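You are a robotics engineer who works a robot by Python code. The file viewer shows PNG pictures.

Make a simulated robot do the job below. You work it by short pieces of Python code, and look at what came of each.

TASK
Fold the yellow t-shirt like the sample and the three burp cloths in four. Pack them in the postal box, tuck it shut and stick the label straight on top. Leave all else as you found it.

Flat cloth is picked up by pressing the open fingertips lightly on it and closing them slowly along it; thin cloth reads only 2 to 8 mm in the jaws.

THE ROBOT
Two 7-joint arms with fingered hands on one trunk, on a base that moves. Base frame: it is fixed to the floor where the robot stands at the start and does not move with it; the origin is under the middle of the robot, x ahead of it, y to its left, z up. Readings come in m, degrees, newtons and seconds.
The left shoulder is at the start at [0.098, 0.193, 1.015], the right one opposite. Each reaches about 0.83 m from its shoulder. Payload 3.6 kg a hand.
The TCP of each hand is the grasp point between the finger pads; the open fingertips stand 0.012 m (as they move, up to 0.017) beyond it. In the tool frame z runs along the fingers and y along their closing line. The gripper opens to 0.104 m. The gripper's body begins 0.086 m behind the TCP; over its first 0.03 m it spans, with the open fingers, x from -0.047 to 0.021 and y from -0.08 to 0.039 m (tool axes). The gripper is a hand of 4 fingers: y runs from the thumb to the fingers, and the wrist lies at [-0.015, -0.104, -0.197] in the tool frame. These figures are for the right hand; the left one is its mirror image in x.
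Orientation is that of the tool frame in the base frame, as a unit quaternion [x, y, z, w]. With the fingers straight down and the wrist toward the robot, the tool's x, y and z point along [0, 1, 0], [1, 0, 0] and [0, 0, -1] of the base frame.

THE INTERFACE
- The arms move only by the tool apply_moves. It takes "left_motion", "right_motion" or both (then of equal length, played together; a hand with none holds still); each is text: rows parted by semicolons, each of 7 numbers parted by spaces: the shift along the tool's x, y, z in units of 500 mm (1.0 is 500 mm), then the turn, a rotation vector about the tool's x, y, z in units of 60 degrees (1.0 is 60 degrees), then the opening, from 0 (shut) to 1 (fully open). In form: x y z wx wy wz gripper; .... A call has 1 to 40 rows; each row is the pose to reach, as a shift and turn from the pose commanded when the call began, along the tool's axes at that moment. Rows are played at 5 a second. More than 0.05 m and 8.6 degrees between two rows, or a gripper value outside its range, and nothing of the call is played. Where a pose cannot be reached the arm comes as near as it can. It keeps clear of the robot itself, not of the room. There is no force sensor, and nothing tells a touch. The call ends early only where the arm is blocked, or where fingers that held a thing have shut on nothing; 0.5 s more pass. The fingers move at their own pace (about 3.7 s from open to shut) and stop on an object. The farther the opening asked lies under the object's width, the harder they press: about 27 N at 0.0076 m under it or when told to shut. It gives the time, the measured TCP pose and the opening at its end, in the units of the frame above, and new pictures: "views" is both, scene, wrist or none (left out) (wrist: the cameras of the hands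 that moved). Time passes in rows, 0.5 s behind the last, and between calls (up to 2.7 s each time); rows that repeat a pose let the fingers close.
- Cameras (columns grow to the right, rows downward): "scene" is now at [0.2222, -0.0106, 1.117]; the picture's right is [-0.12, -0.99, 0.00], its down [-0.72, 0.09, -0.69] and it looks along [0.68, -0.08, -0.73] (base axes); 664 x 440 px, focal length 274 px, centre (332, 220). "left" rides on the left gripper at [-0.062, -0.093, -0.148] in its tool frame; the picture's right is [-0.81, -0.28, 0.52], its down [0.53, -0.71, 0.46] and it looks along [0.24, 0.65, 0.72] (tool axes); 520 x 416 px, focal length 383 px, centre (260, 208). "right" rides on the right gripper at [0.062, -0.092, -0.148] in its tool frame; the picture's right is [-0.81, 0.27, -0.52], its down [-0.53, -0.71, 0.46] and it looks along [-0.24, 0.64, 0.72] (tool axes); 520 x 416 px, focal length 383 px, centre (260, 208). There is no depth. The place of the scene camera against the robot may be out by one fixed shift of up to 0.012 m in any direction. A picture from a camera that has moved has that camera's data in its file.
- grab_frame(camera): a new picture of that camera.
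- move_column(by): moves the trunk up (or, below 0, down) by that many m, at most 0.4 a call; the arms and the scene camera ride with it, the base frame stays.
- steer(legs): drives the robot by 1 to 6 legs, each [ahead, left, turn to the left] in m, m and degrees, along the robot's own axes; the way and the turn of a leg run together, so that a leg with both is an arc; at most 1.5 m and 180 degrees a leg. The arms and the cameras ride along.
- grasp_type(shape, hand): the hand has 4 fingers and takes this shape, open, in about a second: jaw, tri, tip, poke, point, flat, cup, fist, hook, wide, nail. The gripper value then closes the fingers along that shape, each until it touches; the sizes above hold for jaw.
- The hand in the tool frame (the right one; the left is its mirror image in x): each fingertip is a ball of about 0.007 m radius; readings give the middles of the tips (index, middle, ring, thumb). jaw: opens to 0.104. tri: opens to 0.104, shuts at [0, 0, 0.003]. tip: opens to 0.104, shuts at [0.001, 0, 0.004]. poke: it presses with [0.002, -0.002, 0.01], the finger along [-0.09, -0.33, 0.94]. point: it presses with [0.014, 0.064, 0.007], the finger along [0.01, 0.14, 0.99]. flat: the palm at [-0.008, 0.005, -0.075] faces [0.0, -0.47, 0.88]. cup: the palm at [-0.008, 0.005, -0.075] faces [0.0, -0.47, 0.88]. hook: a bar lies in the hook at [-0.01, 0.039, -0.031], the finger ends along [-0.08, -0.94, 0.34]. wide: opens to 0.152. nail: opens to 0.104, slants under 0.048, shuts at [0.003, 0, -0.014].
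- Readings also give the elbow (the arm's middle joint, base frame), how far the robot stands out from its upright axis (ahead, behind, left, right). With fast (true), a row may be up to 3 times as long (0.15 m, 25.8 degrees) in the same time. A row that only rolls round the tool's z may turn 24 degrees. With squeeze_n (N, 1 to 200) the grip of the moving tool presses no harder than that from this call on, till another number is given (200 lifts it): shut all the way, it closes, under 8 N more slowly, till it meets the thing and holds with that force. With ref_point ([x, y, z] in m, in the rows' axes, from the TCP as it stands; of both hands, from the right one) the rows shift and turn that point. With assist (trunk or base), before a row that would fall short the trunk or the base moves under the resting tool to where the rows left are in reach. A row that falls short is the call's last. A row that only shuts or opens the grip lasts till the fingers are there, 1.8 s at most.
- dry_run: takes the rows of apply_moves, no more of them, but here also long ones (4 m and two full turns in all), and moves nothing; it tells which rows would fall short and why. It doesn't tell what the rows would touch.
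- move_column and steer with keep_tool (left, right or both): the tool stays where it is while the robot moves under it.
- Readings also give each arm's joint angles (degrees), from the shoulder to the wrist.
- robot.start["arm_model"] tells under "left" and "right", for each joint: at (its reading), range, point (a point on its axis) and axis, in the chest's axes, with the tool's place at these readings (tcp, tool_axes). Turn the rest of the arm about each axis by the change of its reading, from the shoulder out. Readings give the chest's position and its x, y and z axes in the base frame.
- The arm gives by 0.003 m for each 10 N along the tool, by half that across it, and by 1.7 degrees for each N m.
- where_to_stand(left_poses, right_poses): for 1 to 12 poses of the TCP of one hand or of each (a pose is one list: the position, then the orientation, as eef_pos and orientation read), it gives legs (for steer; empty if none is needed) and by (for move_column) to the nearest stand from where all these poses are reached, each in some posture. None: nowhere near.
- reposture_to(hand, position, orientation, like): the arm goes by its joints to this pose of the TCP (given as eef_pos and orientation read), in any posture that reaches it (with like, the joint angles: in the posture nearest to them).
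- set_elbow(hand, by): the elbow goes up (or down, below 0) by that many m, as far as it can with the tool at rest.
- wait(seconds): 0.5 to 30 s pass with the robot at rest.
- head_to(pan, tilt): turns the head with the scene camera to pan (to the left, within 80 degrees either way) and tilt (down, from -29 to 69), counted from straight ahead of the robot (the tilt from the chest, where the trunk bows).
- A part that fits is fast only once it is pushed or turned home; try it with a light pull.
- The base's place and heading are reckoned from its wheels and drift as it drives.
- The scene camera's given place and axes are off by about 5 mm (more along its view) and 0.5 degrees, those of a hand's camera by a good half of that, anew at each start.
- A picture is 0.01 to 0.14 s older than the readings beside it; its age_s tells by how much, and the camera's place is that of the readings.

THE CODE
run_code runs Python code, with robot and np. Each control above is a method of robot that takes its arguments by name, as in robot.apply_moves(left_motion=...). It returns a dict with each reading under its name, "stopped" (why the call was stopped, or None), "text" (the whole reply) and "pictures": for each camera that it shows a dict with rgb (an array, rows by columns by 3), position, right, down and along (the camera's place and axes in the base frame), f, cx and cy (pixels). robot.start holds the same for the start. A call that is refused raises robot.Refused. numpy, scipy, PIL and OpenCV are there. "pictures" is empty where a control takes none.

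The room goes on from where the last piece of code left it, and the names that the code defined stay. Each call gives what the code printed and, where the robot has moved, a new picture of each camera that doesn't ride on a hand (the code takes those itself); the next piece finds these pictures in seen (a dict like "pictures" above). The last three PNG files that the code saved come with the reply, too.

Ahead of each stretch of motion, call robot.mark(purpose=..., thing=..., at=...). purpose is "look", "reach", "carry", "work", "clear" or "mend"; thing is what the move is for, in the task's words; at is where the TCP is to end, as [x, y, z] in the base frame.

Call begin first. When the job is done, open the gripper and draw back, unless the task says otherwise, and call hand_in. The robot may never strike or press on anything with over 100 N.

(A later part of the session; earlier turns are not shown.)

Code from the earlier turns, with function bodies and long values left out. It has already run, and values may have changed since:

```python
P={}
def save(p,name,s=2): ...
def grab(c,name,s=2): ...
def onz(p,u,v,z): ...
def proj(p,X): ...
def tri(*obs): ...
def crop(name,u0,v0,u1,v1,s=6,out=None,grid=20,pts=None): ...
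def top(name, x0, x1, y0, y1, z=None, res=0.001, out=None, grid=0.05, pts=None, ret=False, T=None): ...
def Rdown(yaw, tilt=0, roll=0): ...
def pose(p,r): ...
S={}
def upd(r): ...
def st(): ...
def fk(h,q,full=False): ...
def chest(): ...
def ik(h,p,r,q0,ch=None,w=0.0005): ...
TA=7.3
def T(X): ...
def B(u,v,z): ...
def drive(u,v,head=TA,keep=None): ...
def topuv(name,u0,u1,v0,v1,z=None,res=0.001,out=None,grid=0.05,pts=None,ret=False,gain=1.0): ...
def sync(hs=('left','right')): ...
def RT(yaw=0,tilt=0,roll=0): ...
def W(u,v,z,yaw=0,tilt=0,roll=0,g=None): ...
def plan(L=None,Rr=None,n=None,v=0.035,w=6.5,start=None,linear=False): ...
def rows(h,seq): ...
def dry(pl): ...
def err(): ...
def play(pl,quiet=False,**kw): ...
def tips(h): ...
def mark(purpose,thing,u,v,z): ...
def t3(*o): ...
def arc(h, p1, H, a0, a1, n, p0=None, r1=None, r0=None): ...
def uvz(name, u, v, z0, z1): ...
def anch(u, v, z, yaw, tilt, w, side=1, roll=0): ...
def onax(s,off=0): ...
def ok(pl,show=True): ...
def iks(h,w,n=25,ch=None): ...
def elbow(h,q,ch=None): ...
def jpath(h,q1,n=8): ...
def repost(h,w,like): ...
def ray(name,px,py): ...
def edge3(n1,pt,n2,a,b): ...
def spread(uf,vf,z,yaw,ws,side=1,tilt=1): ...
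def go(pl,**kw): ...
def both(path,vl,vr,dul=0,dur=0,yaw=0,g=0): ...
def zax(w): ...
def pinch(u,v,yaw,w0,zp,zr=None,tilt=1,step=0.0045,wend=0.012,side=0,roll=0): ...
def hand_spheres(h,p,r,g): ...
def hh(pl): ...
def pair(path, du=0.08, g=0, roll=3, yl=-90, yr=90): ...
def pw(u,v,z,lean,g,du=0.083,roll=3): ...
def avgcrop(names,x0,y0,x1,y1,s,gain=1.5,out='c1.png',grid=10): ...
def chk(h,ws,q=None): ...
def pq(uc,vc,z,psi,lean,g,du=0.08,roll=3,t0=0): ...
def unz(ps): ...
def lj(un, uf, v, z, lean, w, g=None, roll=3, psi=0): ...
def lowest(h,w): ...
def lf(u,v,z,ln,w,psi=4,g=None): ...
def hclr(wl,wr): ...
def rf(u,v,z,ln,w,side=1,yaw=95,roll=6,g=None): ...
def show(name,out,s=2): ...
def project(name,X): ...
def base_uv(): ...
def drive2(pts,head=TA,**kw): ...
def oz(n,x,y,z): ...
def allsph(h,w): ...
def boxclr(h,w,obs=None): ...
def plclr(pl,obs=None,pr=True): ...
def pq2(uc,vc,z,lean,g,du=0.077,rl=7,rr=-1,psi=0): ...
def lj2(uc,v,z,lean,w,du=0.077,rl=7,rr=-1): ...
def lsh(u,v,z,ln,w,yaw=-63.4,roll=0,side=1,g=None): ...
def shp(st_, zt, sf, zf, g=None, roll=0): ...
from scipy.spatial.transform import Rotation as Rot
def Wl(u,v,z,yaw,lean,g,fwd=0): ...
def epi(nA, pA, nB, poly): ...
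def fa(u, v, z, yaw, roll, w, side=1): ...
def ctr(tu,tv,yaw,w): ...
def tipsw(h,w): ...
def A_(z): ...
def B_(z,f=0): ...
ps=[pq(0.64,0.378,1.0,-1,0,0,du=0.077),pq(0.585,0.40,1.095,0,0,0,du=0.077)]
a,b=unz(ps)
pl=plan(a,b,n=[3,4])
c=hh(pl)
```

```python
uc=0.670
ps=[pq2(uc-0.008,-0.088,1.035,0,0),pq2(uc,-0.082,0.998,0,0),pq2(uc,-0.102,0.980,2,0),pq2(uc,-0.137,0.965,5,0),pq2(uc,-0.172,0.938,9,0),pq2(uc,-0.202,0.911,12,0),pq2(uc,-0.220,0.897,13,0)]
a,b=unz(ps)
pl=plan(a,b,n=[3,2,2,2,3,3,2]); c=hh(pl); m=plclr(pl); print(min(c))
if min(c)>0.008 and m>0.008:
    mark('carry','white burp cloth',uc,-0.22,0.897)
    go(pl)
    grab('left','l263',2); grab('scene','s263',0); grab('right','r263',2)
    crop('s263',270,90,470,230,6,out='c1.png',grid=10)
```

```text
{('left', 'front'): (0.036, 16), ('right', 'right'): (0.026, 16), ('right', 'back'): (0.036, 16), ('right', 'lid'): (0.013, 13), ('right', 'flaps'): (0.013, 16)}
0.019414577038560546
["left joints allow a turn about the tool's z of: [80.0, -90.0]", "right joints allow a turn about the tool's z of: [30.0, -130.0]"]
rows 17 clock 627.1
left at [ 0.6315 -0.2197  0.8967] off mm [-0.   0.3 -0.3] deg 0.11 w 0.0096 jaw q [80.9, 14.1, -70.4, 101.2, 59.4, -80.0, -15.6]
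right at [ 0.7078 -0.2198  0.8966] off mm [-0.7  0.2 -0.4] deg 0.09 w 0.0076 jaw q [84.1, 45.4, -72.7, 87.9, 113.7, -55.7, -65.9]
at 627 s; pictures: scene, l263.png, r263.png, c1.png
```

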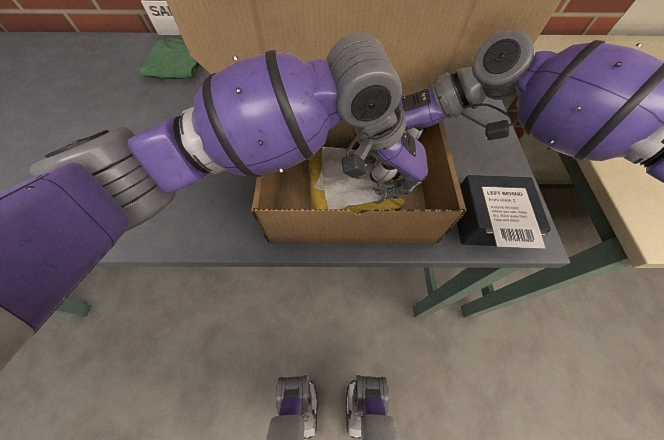

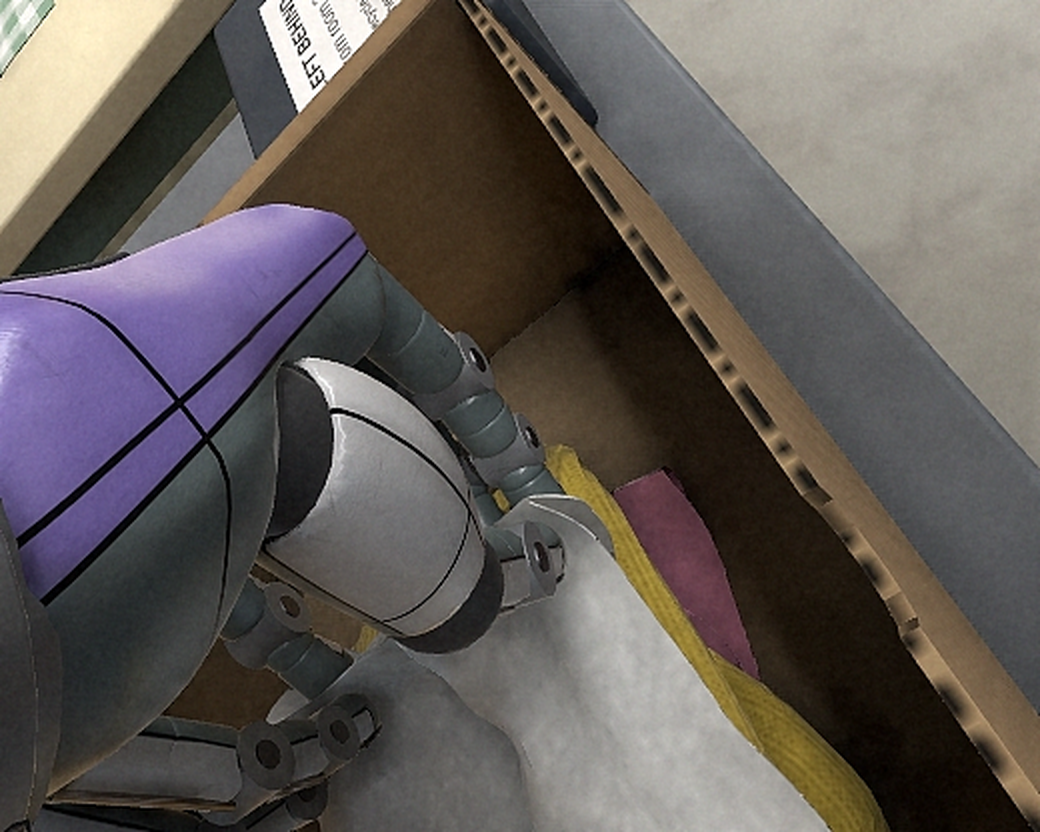

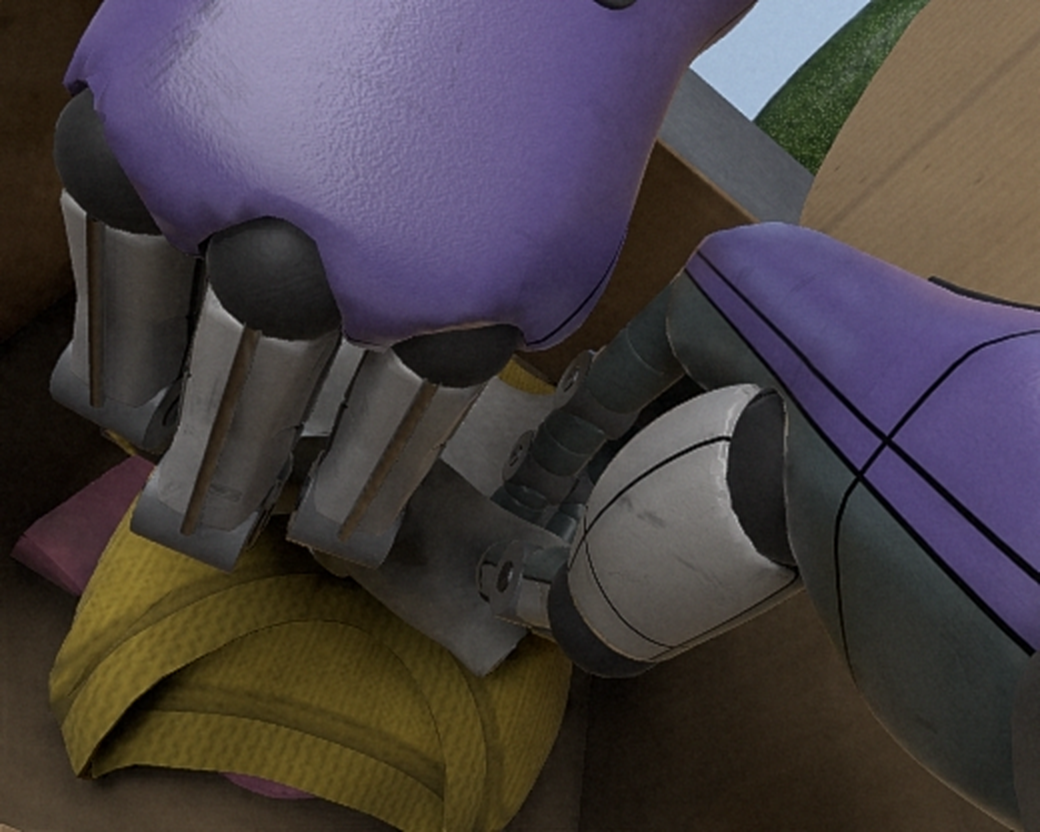

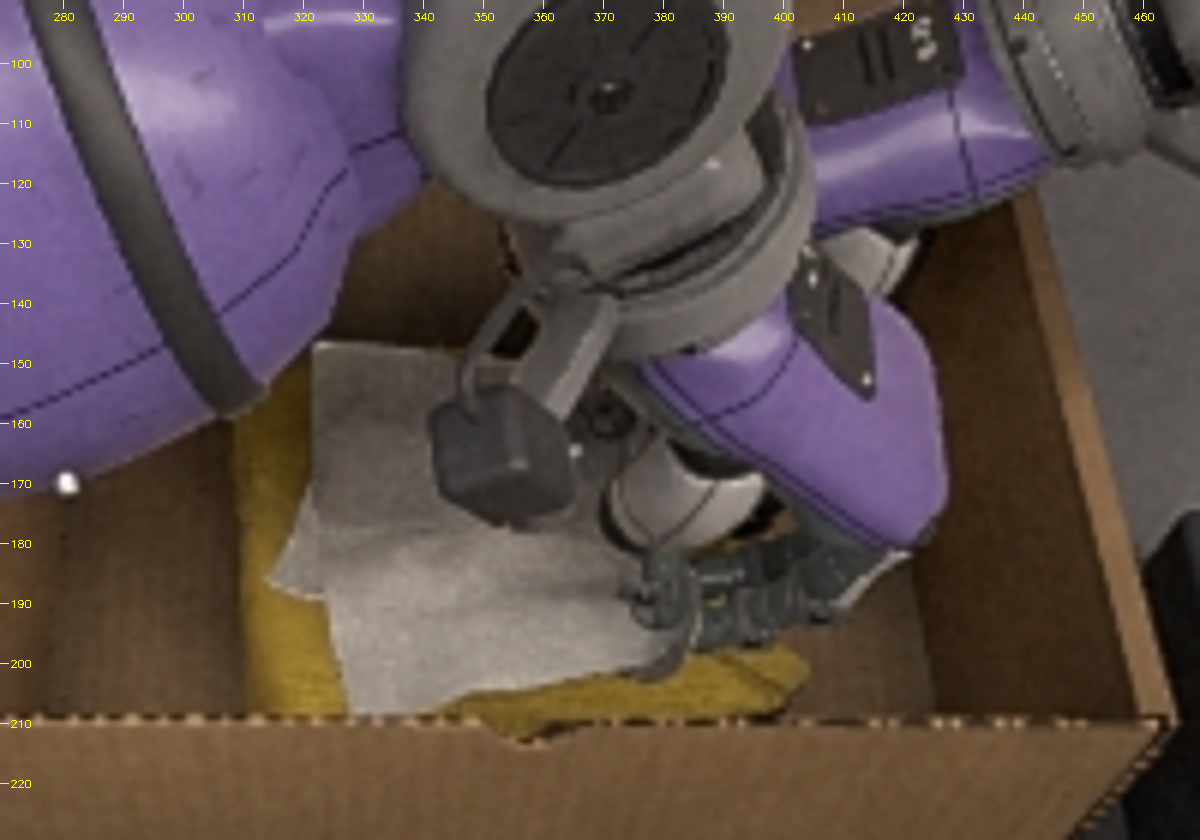

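```python
ps=[lj2(uc,-0.211,0.894,10,0.02),lj2(uc,-0.212,0.893,4,0.036),lj2(uc,-0.215,0.894,-2,0.042),lj2(uc,-0.230,0.897,-8,0.042),lj2(uc,-0.226,0.925,-6,0.042),pq2(uc-0.014,-0.20,1.02,0,0.046)]
a,b=unz(ps)
pl=plan(a,b,n=[2,3,2,2,1,4]); c=hh(pl); m=plclr(pl); print(min(c))
if min(c)>0.008 and m>0.008:
    mark('clear','white burp cloth',uc-0.014,-0.20,1.02)
    go(pl)
    grab('left','l264',2); grab('scene','s264',0); grab('right','r264',2)
    crop('s264',270,90,470,230,6,out='c1.png',grid=10)
```

```text
{('left', 'front'): (0.035, 2), ('left', 'right'): (0.011, 8), ('right', 'right'): (0.012, 8), ('right', 'back'): (0.035, 1), ('right', 'lid'): (0.013, 7), ('right', 'flaps'): (0.013, 0)}
0.019422042320285618
["left joints allow a turn about the tool's z of: [80.0, -150.0]", "right joints allow a turn about the tool's z of: [80.0, -140.0]"]
rows 14 clock 630.4
left at [ 0.6172 -0.1996  1.0205] off mm [-0.3  0.4  0.5] deg 0.29 w 0.0445 jaw q [86.3, 22.6, -57.5, 115.7, 73.4, -80.8, -11.0]
right at [ 0.6935 -0.1997  1.0203] off mm [-1.   0.3  0.3] deg 0.2 w 0.0449 jaw q [105.1, 43.4, -76.6, 99.4, 105.7, -67.4, -38.0]
at 630 s; pictures: scene, l264.png, r264.png, c1.png
```

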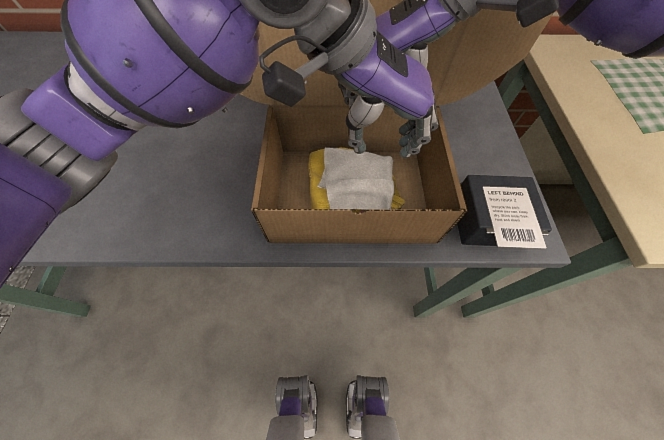

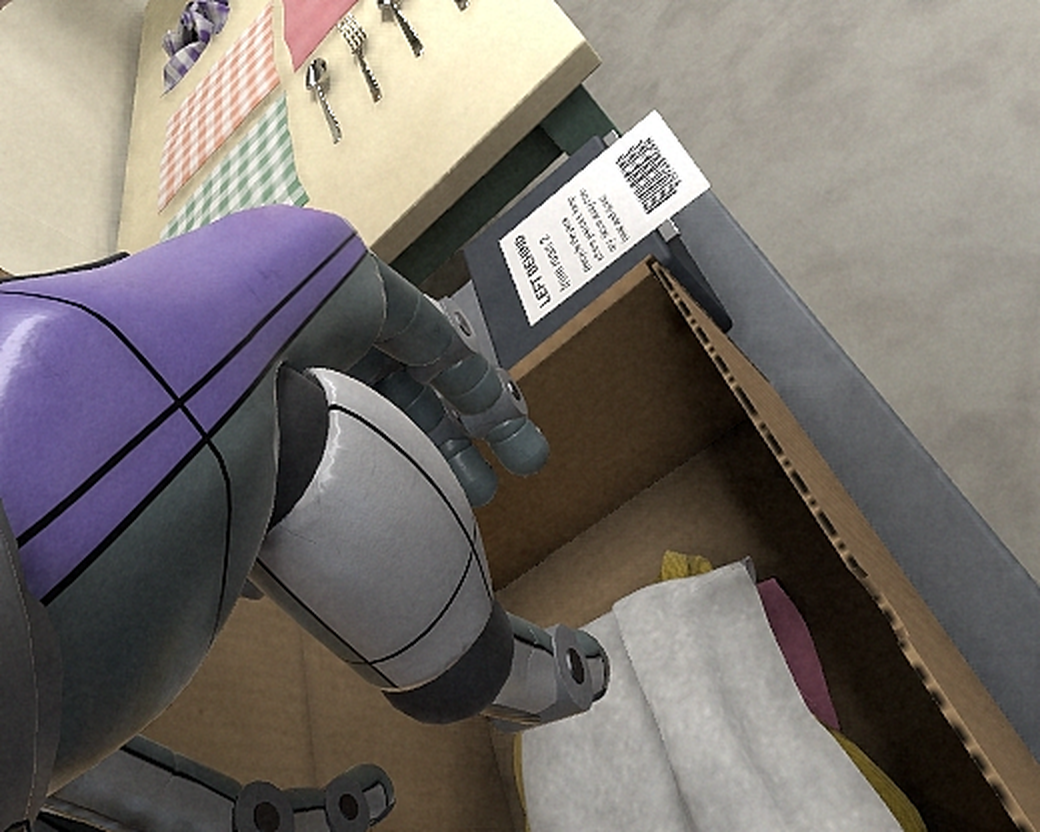

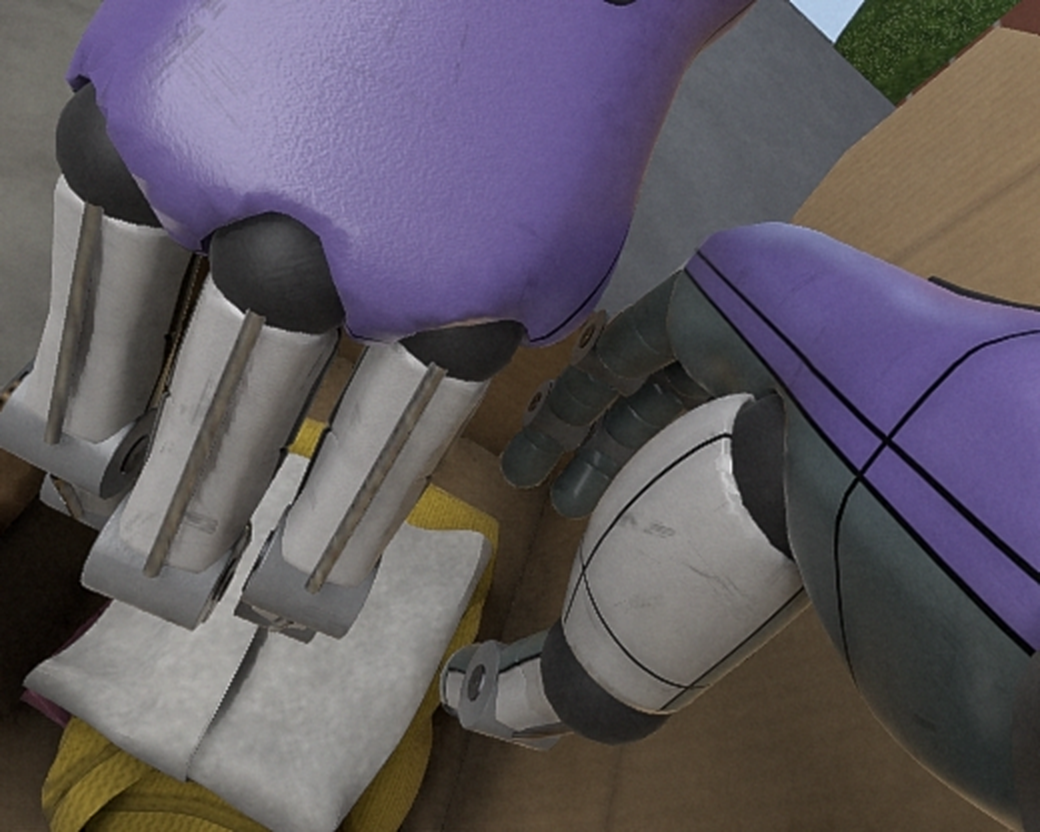

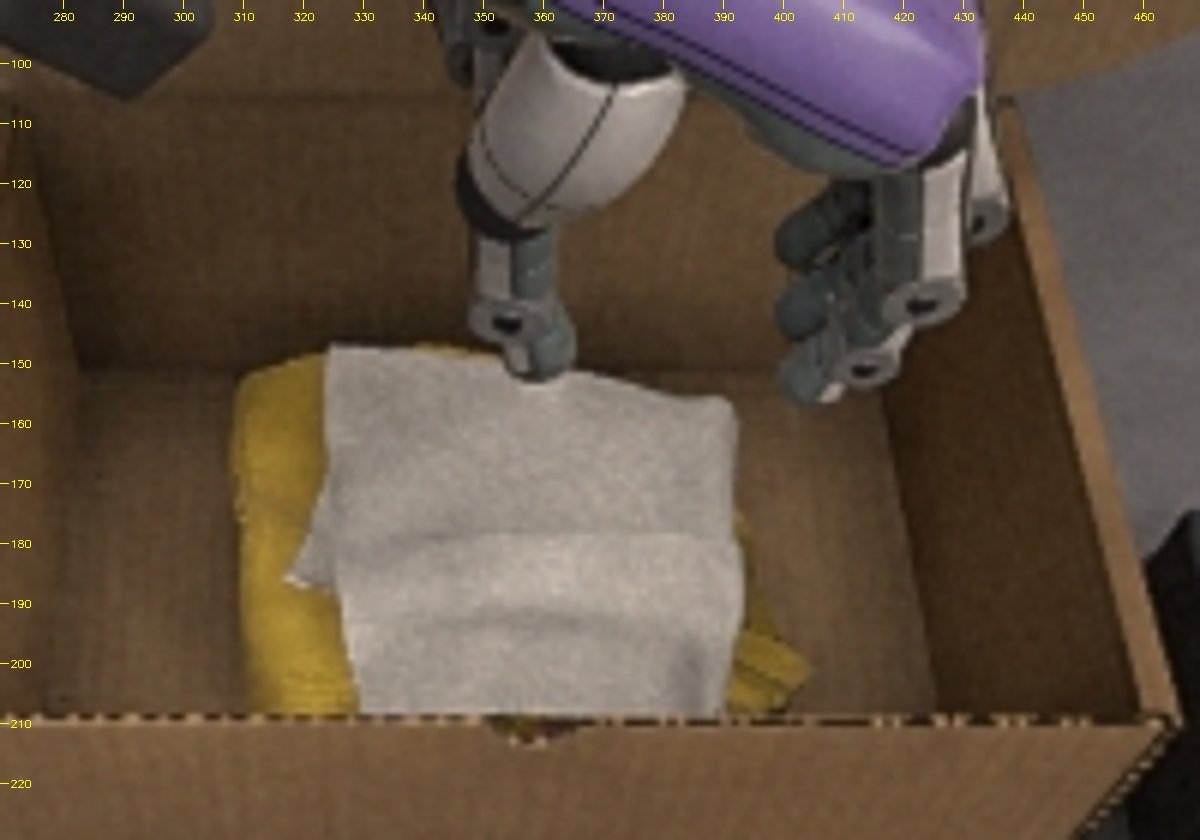

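```python
def onu(nm_,x,y,u=0.79):
    o,d=ray(nm_,x,y); o=T(o); d=T(d)-T(np.zeros(3)); return o+d*((u-o[0])/d[0])
for p in [(27,79),(136,76),(0,30),(180,52),(212,26)]: print(p,np.round(onu('l247_2',*p),4))
print('corner',t3(('l247_2',136,76),('l246_2',143,10),('s252_2',523.5,33)))
for p in [(523.5,33),(526,62),(535,78),(544,84),(530,12),(538,0)]: print(p,np.round(onu('s252_2',*p),4))
for p in [(270,106),(250,103),(225,90),(200,66),(185,40),(172,0),(438,107),(465,100),(495,81),(525,56),(540,35),(560,0)]: print(p,np.round(onu('s262',*p),4))
for p in [(269,100),(255,0),(440,100),(473,0)]: print('crease',p,np.round(onu('s262',*p),4))
ks=[k for k in P if k[0]=='s']; print(ks[:12])
show(ks[0],'c1.png')
```

```text
(27, 79) [0.79   0.0808 1.1158]
(136, 76) [0.79   0.0802 1.0381]
(0, 30) [0.79   0.0296 1.1353]
(180, 52) [0.79   0.0542 0.9996]
(212, 26) [0.79   0.022  0.9662]
corner (array([0.7914, 0.0795, 1.0387]), [0.0007, 0.0019, 0.0026])
(523.5, 33) [0.79   0.0826 1.0419]
(526, 62) [0.79   0.0475 0.9924]
(535, 78) [0.79   0.0103 0.9608]
(544, 84) [ 0.79   -0.0158  0.948 ]
(530, 12) [0.79   0.0914 1.0727]
(538, 0) [0.79   0.0894 1.0887]
(270, 106) [ 0.79   -0.0194  0.9476]
(250, 103) [0.79   0.0161 0.9542]
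(225, 90) [0.79   0.0529 0.9811]
(200, 66) [0.79   0.0782 1.0247]
(185, 40) [0.79   0.0835 1.0648]
(172, 0) [0.79   0.0768 1.1153]
(438, 107) [ 0.79   -0.3328  0.9457]
(465, 100) [ 0.79   -0.3767  0.961 ]
(495, 81) [ 0.79   -0.4114  0.9988]
(525, 56) [ 0.79   -0.4359  1.0414]
(540, 35) [ 0.79   -0.4386  1.0721]
(560, 0) [ 0.79   -0.436   1.1156]
crease (269, 100) [ 0.79   -0.0202  0.9607]
crease (255, 0) [ 0.79   -0.033   1.1153]
crease (440, 100) [ 0.79   -0.3313  0.961 ]
crease (473, 0) [ 0.79   -0.3211  1.1155]
['scene0', 's1', 's2', 's3', 's4', 's5', 's6', 's7', 's11', 's12', 's13', 's14']
at 630 s; pictures: c1.png
```

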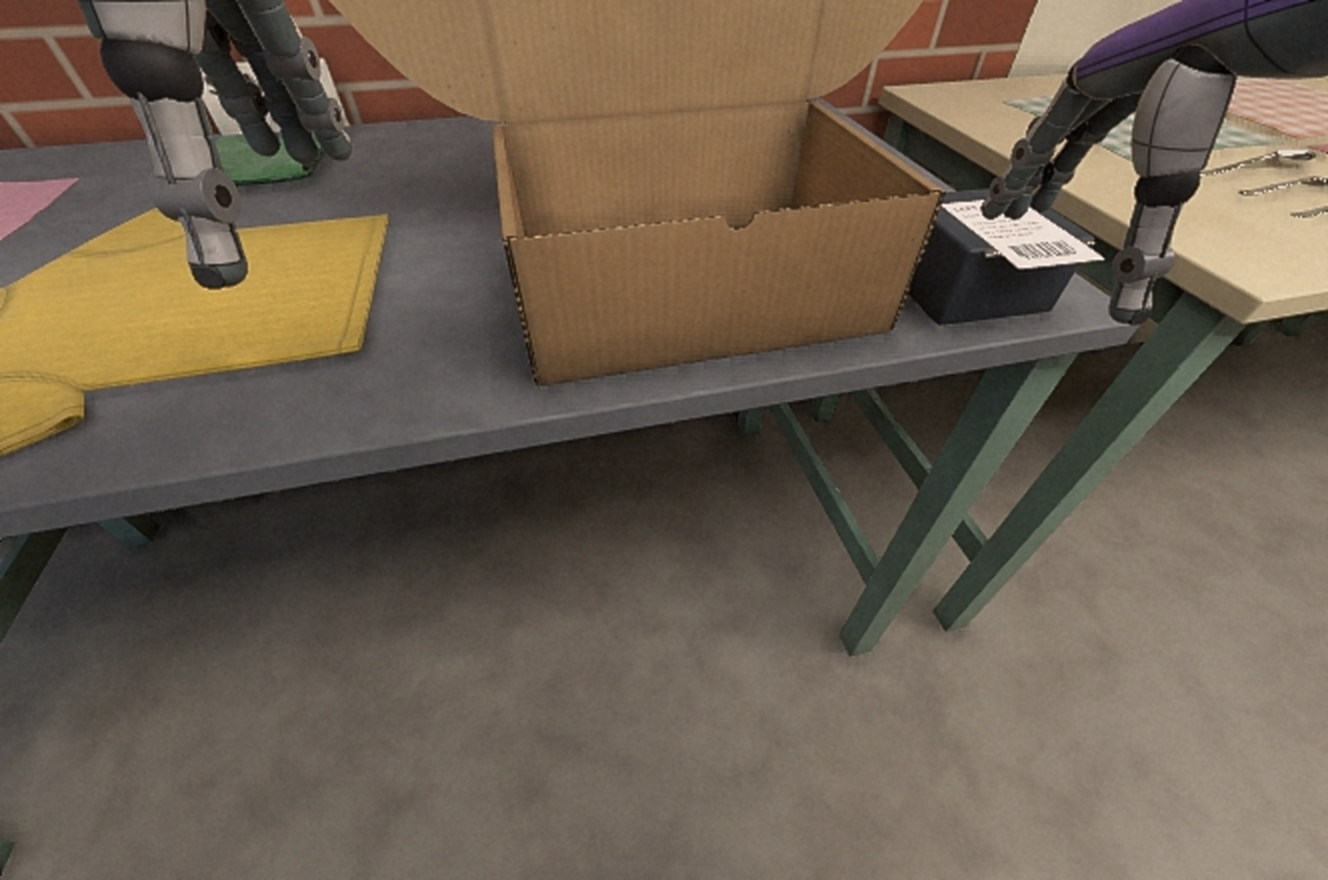

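```python
mark('look','postal box',0.656,-0.20,1.02)
r=upd(robot.head_to(pan=0,tilt=36))
grab('scene','s265',2); st()
```

```text
clock 631.7
stopped None
left_eef_pos [0.6373, -0.12, 1.0203]
left_orientation [0.996, 0.064, 0.06, -0.002]
left_width 0.0445
left_joint angles [86.3, 22.6, -57.6, 115.7, 73.4, -80.8, -11.0]
left_elbow [0.518, 0.222, 1.0871]
right_eef_pos [0.7136, -0.1105, 1.0199]
right_orientation [-0.062, 0.998, 0.001, 0.009]
right_width 0.0449
right_joint angles [105.0, 43.5, -76.6, 99.3, 105.8, -67.4, -38.1]
right_elbow [0.579, -0.452, 1.18]
robot x, y, heading [0.2289, -0.1075, 7.6]
chest position [0.269, -0.1023, 1.2203]
trunk travel left (down, up) [-0.443, 0.093]
stands out [0.54, 0.26, 0.36, 0.46]
at 632 s; pictures: scene, s265.png
```

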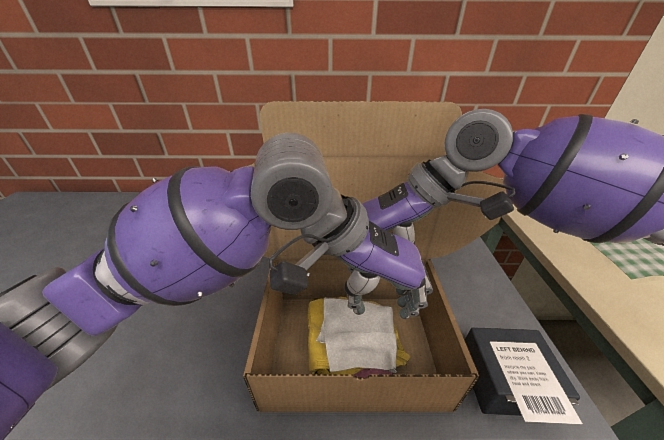

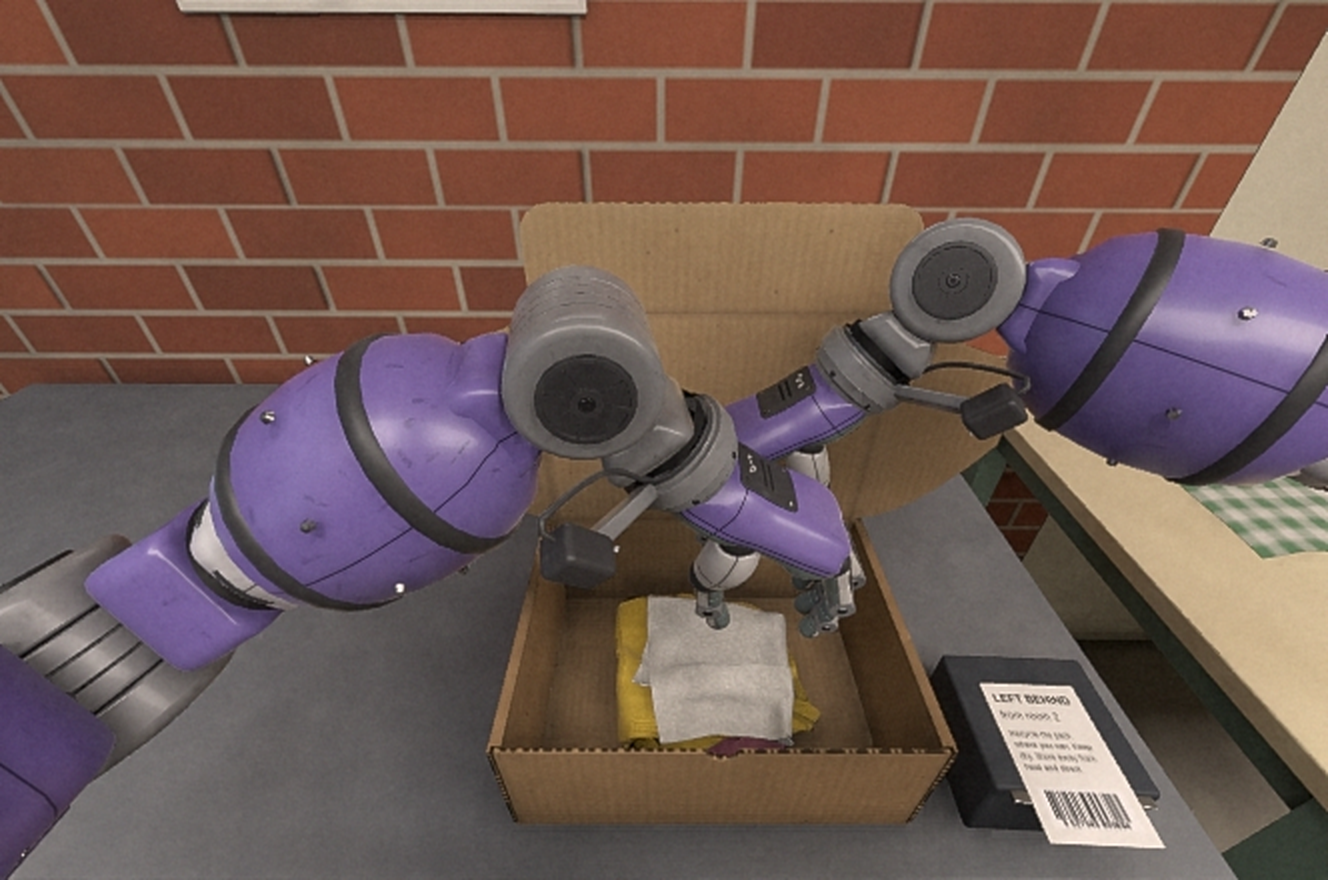

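```python
for i in range(6): grab('scene','s265_%d'%i,0)
avgcrop(['s265_%d'%i for i in range(6)],295,285,425,385,9,gain=1.5,out='c1.png',grid=10)
for p in [(260,110),(462,110),(330,101.5),(360,156.5),(431,259.5),(244,375.5),(478,375)]:
    print(p,[np.round(onu('s265',*p,u=u_),3).tolist() for u_ in (0.79,0.83,0.87)])
print(np.round(oz('s265',244,375.5,0.945),4),np.round(oz('s265',478.5,375,0.945),4),np.round(oz('s265',431,259.5,0.945),4))
for p in [(318,341),(330,371),(324,298),(392,307),(396,371)]: print(p,np.round(oz('s265',*p,0.885),4))
```

```text
(260, 110) [[0.79, -0.035, 1.238], [0.83, -0.025, 1.227], [0.87, -0.015, 1.217]]
(462, 110) [[0.79, -0.315, 1.238], [0.83, -0.334, 1.228], [0.87, -0.352, 1.217]]
(330, 101.5) [[0.79, -0.132, 1.249], [0.83, -0.132, 1.24], [0.87, -0.131, 1.231]]
(360, 156.5) [[0.79, -0.178, 1.169], [0.83, -0.182, 1.152], [0.87, -0.186, 1.135]]
(431, 259.5) [[0.79, -0.333, 0.951], [0.83, -0.353, 0.912], [0.87, -0.373, 0.873]]
(244, 375.5) [[0.79, 0.134, 0.46], [0.83, 0.161, 0.372], [0.87, 0.188, 0.283]]
(478, 375) [[0.79, -0.58, 0.465], [0.83, -0.624, 0.377], [0.87, -0.669, 0.29]]
[ 0.5701 -0.0146  0.945 ] [ 0.5712 -0.3362  0.945 ] [ 0.7959 -0.3363  0.945 ]
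(318, 341) [ 0.6551 -0.1106  0.885 ]
(330, 371) [ 0.6043 -0.1319  0.885 ]
(324, 298) [ 0.747  -0.1188  0.885 ]
(392, 307) [ 0.7256 -0.2523  0.885 ]
(396, 371) [ 0.6045 -0.2375  0.885 ]
at 632 s; pictures: c1.png
```

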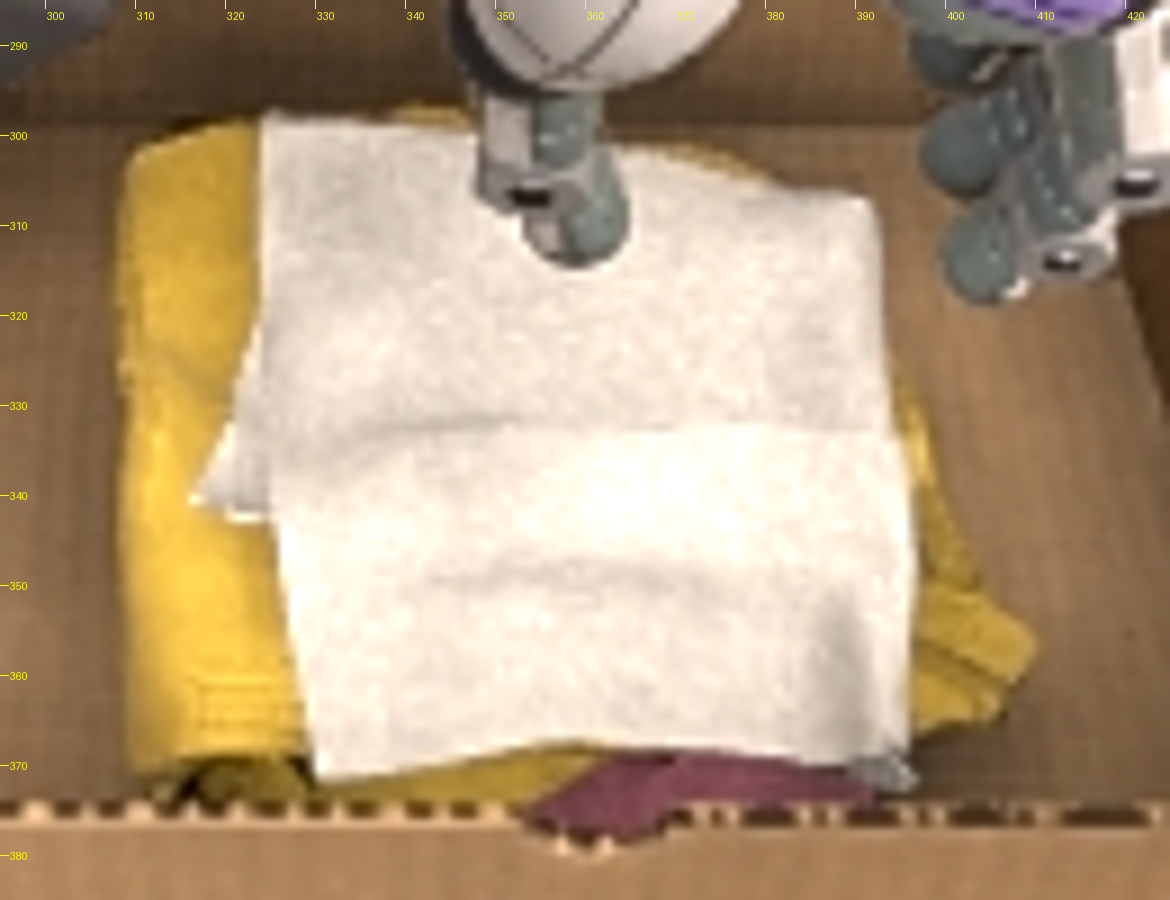

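```python
ROT0=Rot.from_euler('z',TA,degrees=True)
HG=np.array([0.794,0.947]); VC={'left':-0.027,'right':-0.324}
def Rv(th): return Rot.from_rotvec([0,-np.radians(th),0])   # lid closes: up -> toward the robot
def flap_pose(h,phi,th,fam,alpha,delta,g,r=0.09,hh_=0.15,back=0.0,dn=0.0):
    s=1 if h=='left' else -1; c,sn=np.cos(np.radians(phi)),np.sin(np.radians(phi))
    e=np.array([-sn,s*c,0]); nrm=np.array([c,s*sn,0]); up=np.array([0,0,1.])
    p=e*r+up*hh_+nrm*dn
    a=np.radians(alpha); z=-e*np.cos(a)-up*np.sin(a); y=nrm if fam==1 else -nrm
    Rl=Rot.from_rotvec(up*np.radians(s*delta))*Rot.from_matrix(np.c_[np.cross(y,z),y,z])
    p=p-Rl.apply([0,0,back])
    pw=Rv(th).apply(p)+np.array([HG[0],VC[h],HG[1]])
    return (B(*pw),ROT0*Rv(th)*Rl,g/0.104)
def ikpath(h,ws,dbase=(0,0,0),q=None,pr=True):
    q=np.array(S[h+'_joint angles']) if q is None else q; out=[]; d=B(*dbase)-B(0,0,0)
    for w in ws:
        q2,e=ik(h,w[0]-d,w[1],q); q=q2; out.append(np.r_[q2,e*1000])
    out=np.array(out)
    if pr: print(np.round(out).astype(int))
    return out
print(base_uv())
for fam,al,d0,d1 in ((1,35,15,-25),(1,55,15,-25),(2,50,25,-10),(2,70,25,-10)):
    for db in ((0,-0.04,0),(-0.08,-0.04,0)) if fam==1 else ((0,-0.04,0),(0.06,-0.04,0)):
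        print('fam',fam,al,db)
        ws=[flap_pose('left',ph,th,fam,al,d0+(d1-d0)*ph/95,0) for ph,th in ((0,0),(30,0),(60,0),(95,0),(95,20),(95,40))]
        ikpath('left',ws,db)
```

```text
(np.float64(0.21338519248421262), np.float64(-0.13571374148727733), 7.6)
fam 1 35 (0, -0.04, 0)
[[  55   40    1  103   67  -71   50    0]
 [  44   35    7  127   44  -79   74    0]
 [  44   25   -3  142   14  -97   89    2]
 [  50    6  -26  141  -31 -113   93    0]
 [  47   35  -60  142  -47 -104  140   19]
 [  30   40  -65  130  -79  -91  167    0]]
fam 1 35 (-0.08, -0.04, 0)
[[  74   44  -23   81   75  -58   44    0]
 [  59   44  -14  109   46  -64   79    0]
 [  57   36  -18  125   18  -85  101    0]
 [  63   18  -33  125  -14 -108  111    0]
 [  45   28  -44  133  -38  -90  133    0]
 [  23   24  -39  120  -78  -65  162    0]]
fam 1 55 (0, -0.04, 0)
[[  69   48  -17  104   61  -79   54    0]
 [  63   49  -16  124   45  -91   81    0]
 [  69   41  -26  135   29 -113  102    0]
 [ 124   40  -92  131   55 -113  164    0]
 [ 108   46 -100  142   17 -113  170   48]
 [  50   40  -79  140  -56 -113  148    0]]
fam 1 55 (-0.08, -0.04, 0)
[[  82   40  -26   82   58  -75   45    0]
 [  74   42  -24  105   42  -85   73    0]
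 [  74   36  -30  117   25 -104   95    0]
 [ 107   36  -75  114   39 -113  143    0]
 [ 110   40 -100  132   18 -113  170    2]
 [  73   40  -90  129  -35 -113  163    0]]
fam 2 50 (0, -0.04, 0)
[[ 125   30 -118   26  162 -113 -166    4]
 [ 139   55 -121   75  159  -78 -143    0]
 [ 150   66 -127  103  148  -51 -118    0]
 [ 167   57 -145  123  120  -19  -68    0]
 [ 137   79 -125  142   37  -21  -21    6]
 [ 123   76 -145  142  -63  -37   39   11]]
fam 2 50 (0.06, -0.04, 0)
[[ 102   46  -56   61  125 -113 -139    0]
 [  93   65  -53   93  131  -87 -119    0]
 [  90   77  -54  117  124  -63  -97    0]
 [  91   73  -54  136   89  -52  -46    0]
 [ 156   87 -145  142   70  -15  -56   54]
 [ 112   83 -145  142   95   38 -132   43]]
fam 2 70 (0, -0.04, 0)
[[ 131   23 -134   28  162 -113 -157   16]
 [ 144   40 -133   64  162  -89 -134    0]
 [ 156   48 -140   90  160  -64 -113    0]
 [ 165   46 -145  108  153  -37  -83    0]
 [ 164   65 -144  135   87  -21  -42    0]
 [ 141   76 -145  142   -6  -19   13   21]]
fam 2 70 (0.06, -0.04, 0)
[[ 122   41  -89   56  132 -113 -135    0]
 [ 122   58  -88   84  135  -93 -111    0]
 [ 124   67  -89  106  130  -74  -87    0]
 [ 128   67  -91  122  112  -57  -49    0]
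 [ 168   74 -145  142   89  -29  -44   19]
 [ 136   88 -145  142    2   -8   -6   64]]
at 632 s; pictures: none, as the robot has not moved
```

```python
res=[]
for dbu in (-0.06,-0.10,-0.14):
  for dbz in (0,-0.1):
    for al0,al1 in ((15,15),(25,10),(30,25),(10,0)):
        seq=((0,0),(30,0),(60,0),(95,0),(95,20),(95,40))
        ws=[flap_pose('left',ph,th,1,al0+(al1-al0)*ph/95+0.4*th,10-40*ph/95,0) for ph,th in seq]
        o=ikpath('left',ws,(dbu,-0.04,dbz),pr=False)
        res.append((dbu,dbz,al0,al1,round(abs(o[:,5]).max()),round(o[:,3].max()),round(o[:,3].min()),round(abs(o[:,6]).max()),round(o[:,1].min()),round(o[:,7].max(),1)))
for x in res: print(x)
```

```text
(-0.06, 0, 15, 15, 70, 134, 78, 169, -6, np.float64(0.0))
(-0.06, 0, 25, 10, 62, 133, 80, 110, -21, np.float64(0.0))
(-0.06, 0, 30, 25, 94, 138, 81, 153, 16, np.float64(0.0))
(-0.06, 0, 10, 0, 51, 130, 77, 91, -21, np.float64(0.0))
(-0.06, -0.1, 15, 15, 100, 142, 80, 163, 19, np.float64(7.2))
(-0.06, -0.1, 25, 10, 94, 142, 80, 161, 19, np.float64(1.3))
(-0.06, -0.1, 30, 25, 112, 142, 80, 161, 29, np.float64(11.7))
(-0.06, -0.1, 10, 0, 72, 138, 80, 170, 2, np.float64(6.9))
(-0.1, 0, 15, 15, 67, 127, 64, 167, -6, np.float64(0.0))
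(-0.1, 0, 25, 10, 61, 125, 67, 170, -7, np.float64(17.1))
(-0.1, 0, 30, 25, 89, 130, 68, 152, 15, np.float64(0.0))
(-0.1, 0, 10, 0, 53, 122, 63, 93, -21, np.float64(0.0))
(-0.1, -0.1, 15, 15, 93, 136, 67, 150, 17, np.float64(0.0))
(-0.1, -0.1, 25, 10, 88, 134, 67, 158, 18, np.float64(0.0))
(-0.1, -0.1, 30, 25, 105, 137, 66, 145, 26, np.float64(0.0))
(-0.1, -0.1, 10, 0, 66, 131, 67, 170, -1, np.float64(6.4))
(-0.14, 0, 15, 15, 64, 119, 46, 167, -6, np.float64(0.0))
(-0.14, 0, 25, 10, 58, 117, 49, 170, -6, np.float64(17.3))
(-0.14, 0, 30, 25, 84, 122, 51, 152, 14, np.float64(0.0))
(-0.14, 0, 10, 0, 56, 113, 44, 95, -21, np.float64(0.0))
(-0.14, -0.1, 15, 15, 87, 127, 49, 149, 15, np.float64(0.0))
(-0.14, -0.1, 25, 10, 82, 126, 49, 158, 16, np.float64(0.0))
(-0.14, -0.1, 30, 25, 98, 128, 49, 145, 24, np.float64(0.0))
(-0.14, -0.1, 10, 0, 61, 122, 49, 170, -6, np.float64(8.1))
at 632 s; pictures: none, as the robot has not moved
```

```python
L=[W(0.622,-0.12,1.025,-84,0,2,g=0.042),W(0.635,-0.04,1.03,-72,0,-4,g=0.04)]
Rr=[W(0.69,-0.27,1.035,82,0,2,g=0.042),W(0.69,-0.37,1.05,62,0,8,g=0.04)]
pl=plan(L,Rr,n=[3,3]); c=hh(pl); m=plclr(pl); print(min(c))
if min(c)>0.008 and m>0.008:
    mark('reach','postal box',0.635,-0.04,1.03)
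    go(pl)
    for i in range(4): grab('left','l266_%d'%i,0); grab('scene','s266_%d'%i,0); grab('right','r266_%d'%i,0)
    show('l266_3','c1.png'); show('r266_3','c2.png'); show('s266_3','c3.png')
```

```text
{('right', 'lid'): (0.026, 5), ('right', 'flaps'): (0.025, 5)}
0.014628012853223316
["left joints allow a turn about the tool's z of: [170.0, -200.0]", "right joints allow a turn about the tool's z of: [210.0, -130.0]"]
rows 6 clock 633.3
left at [ 0.6344 -0.0398  1.0301] off mm [-0.6  0.2  0.1] deg 0.16 w 0.0398 jaw q [79.1, 47.4, -43.1, 118.2, 89.0, -81.5, -10.7]
right at [ 0.6888 -0.3699  1.0502] off mm [-1.2  0.1  0.2] deg 0.34 w 0.0399 jaw q [104.4, 67.4, -71.8, 99.2, 113.1, -71.0, -30.4]
at 633 s; pictures: scene, c1.png, c2.png, c3.png
```

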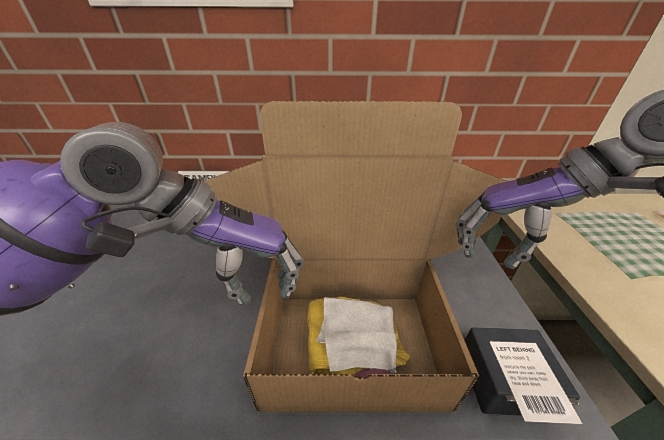

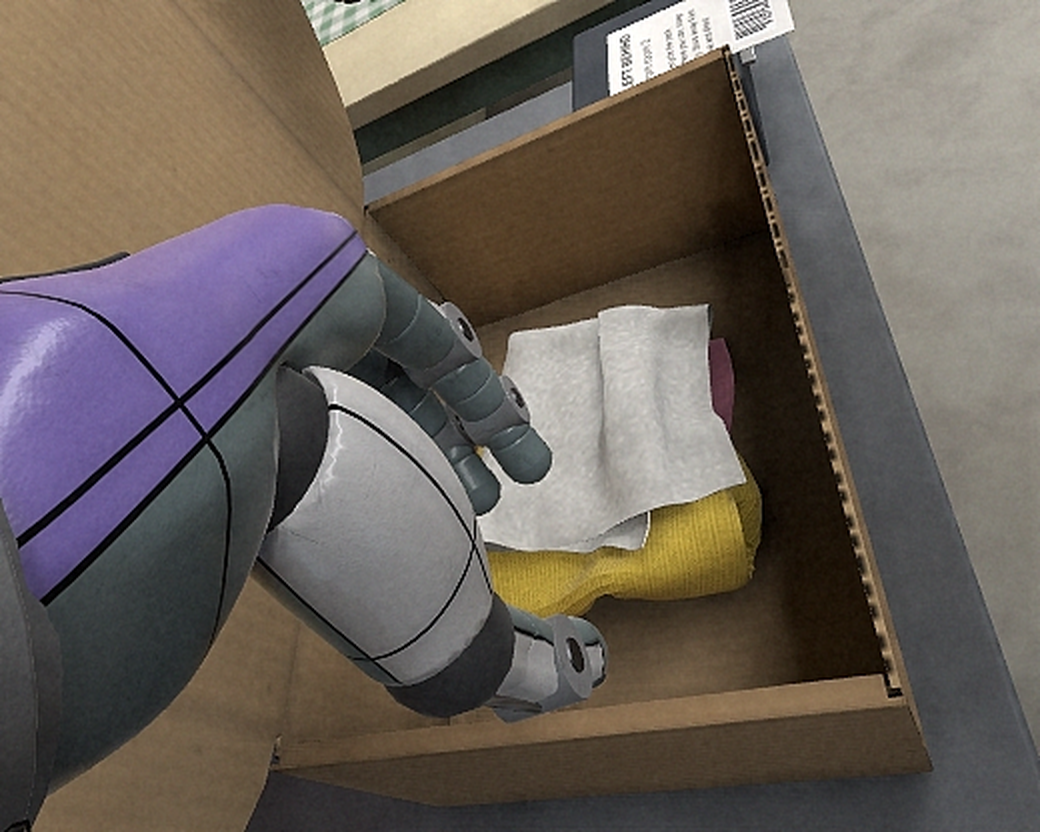

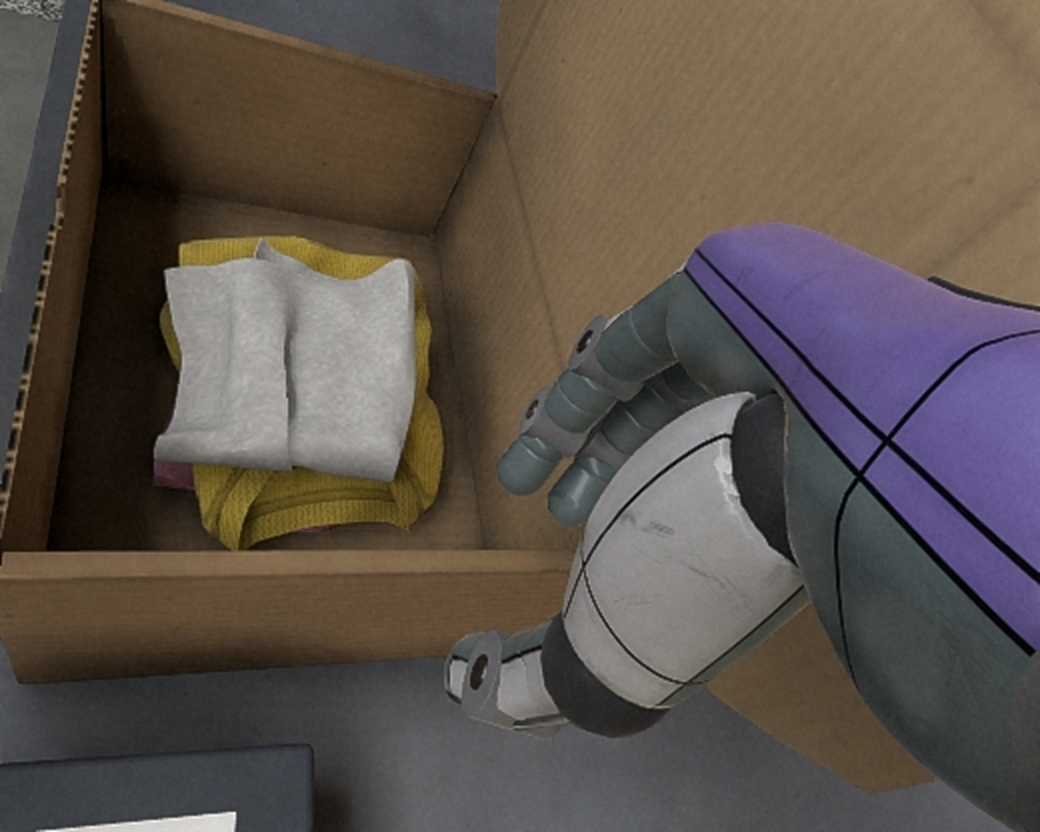

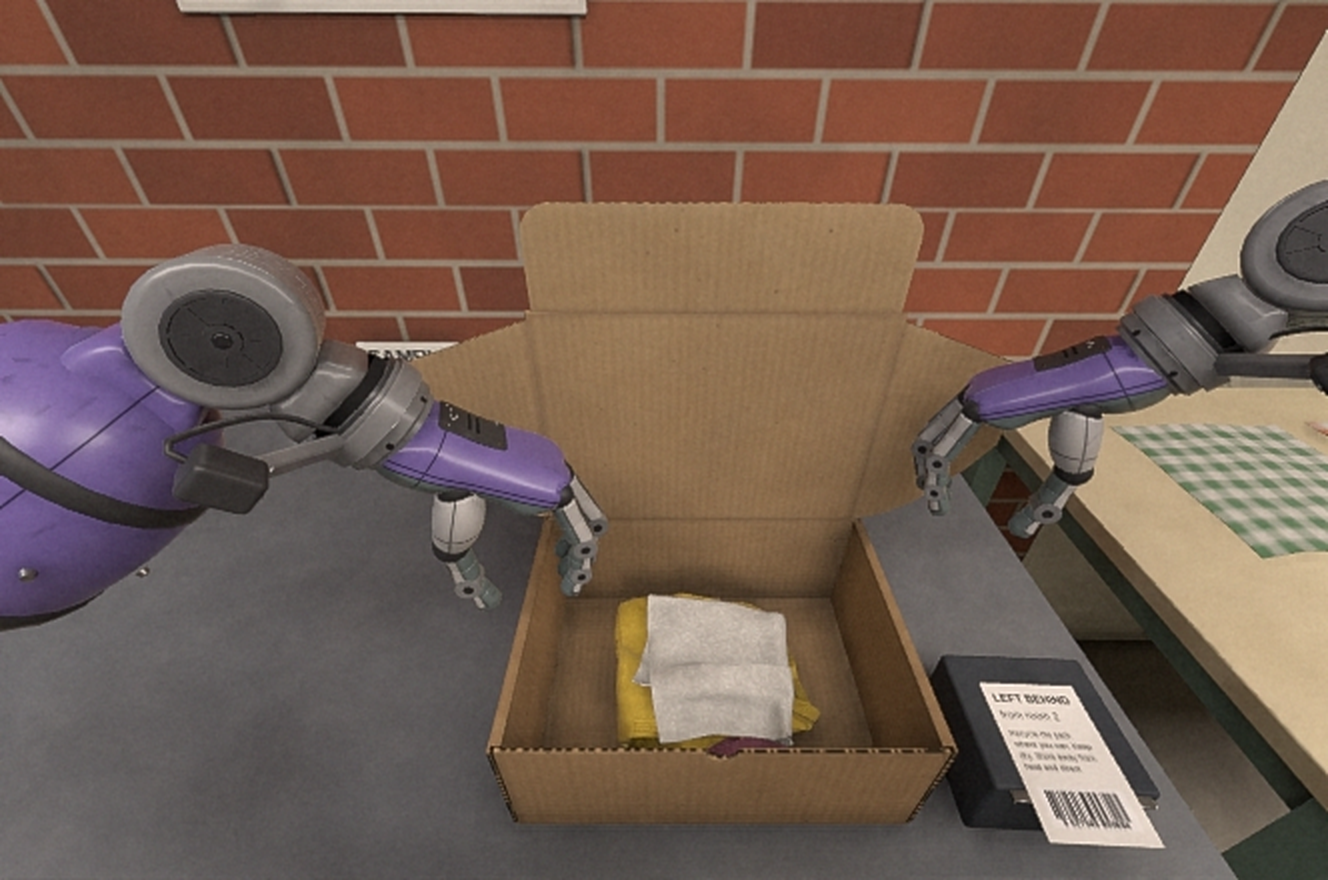

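```python
avgcrop(['l266_%d'%i for i in range(4)],235,140,395,310,6,gain=1.35,out='c1.png',grid=10)
avgcrop(['r266_%d'%i for i in range(4)],70,105,230,280,6,gain=1.6,out='c2.png',grid=10)
print('c2',t3(('l266_3',373,241),('r266_3',82,135),('s266_3',330,371)))
print('tip',t3(('l266_3',321,275),('r266_3',130,119.5),('s266_3',316.5,340.5)))
print('near crease',t3(('l266_3',354,152),('r266_3',79,219)))
print('far left',t3(('r266_3',204,130),('s266_3',324,298)))
print('far crease',t3(('l266_3',256,167),('r266_3',196,239)))
```

```text
c2 (array([ 0.6071, -0.1328,  0.8718]), [0.0028, 0.0013, 0.0032])
tip (array([ 0.6548, -0.1077,  0.88  ]), [0.0025, 0.0013, 0.0035])
near crease (array([ 0.6085, -0.2376,  0.8734]), [0.0022, 0.0022])
far left (array([ 0.7356, -0.1199,  0.896 ]), [0.0022, 0.0022])
far crease (array([ 0.7177, -0.2558,  0.8796]), [0.0008, 0.0008])
at 633 s; pictures: c1.png, c2.png
```

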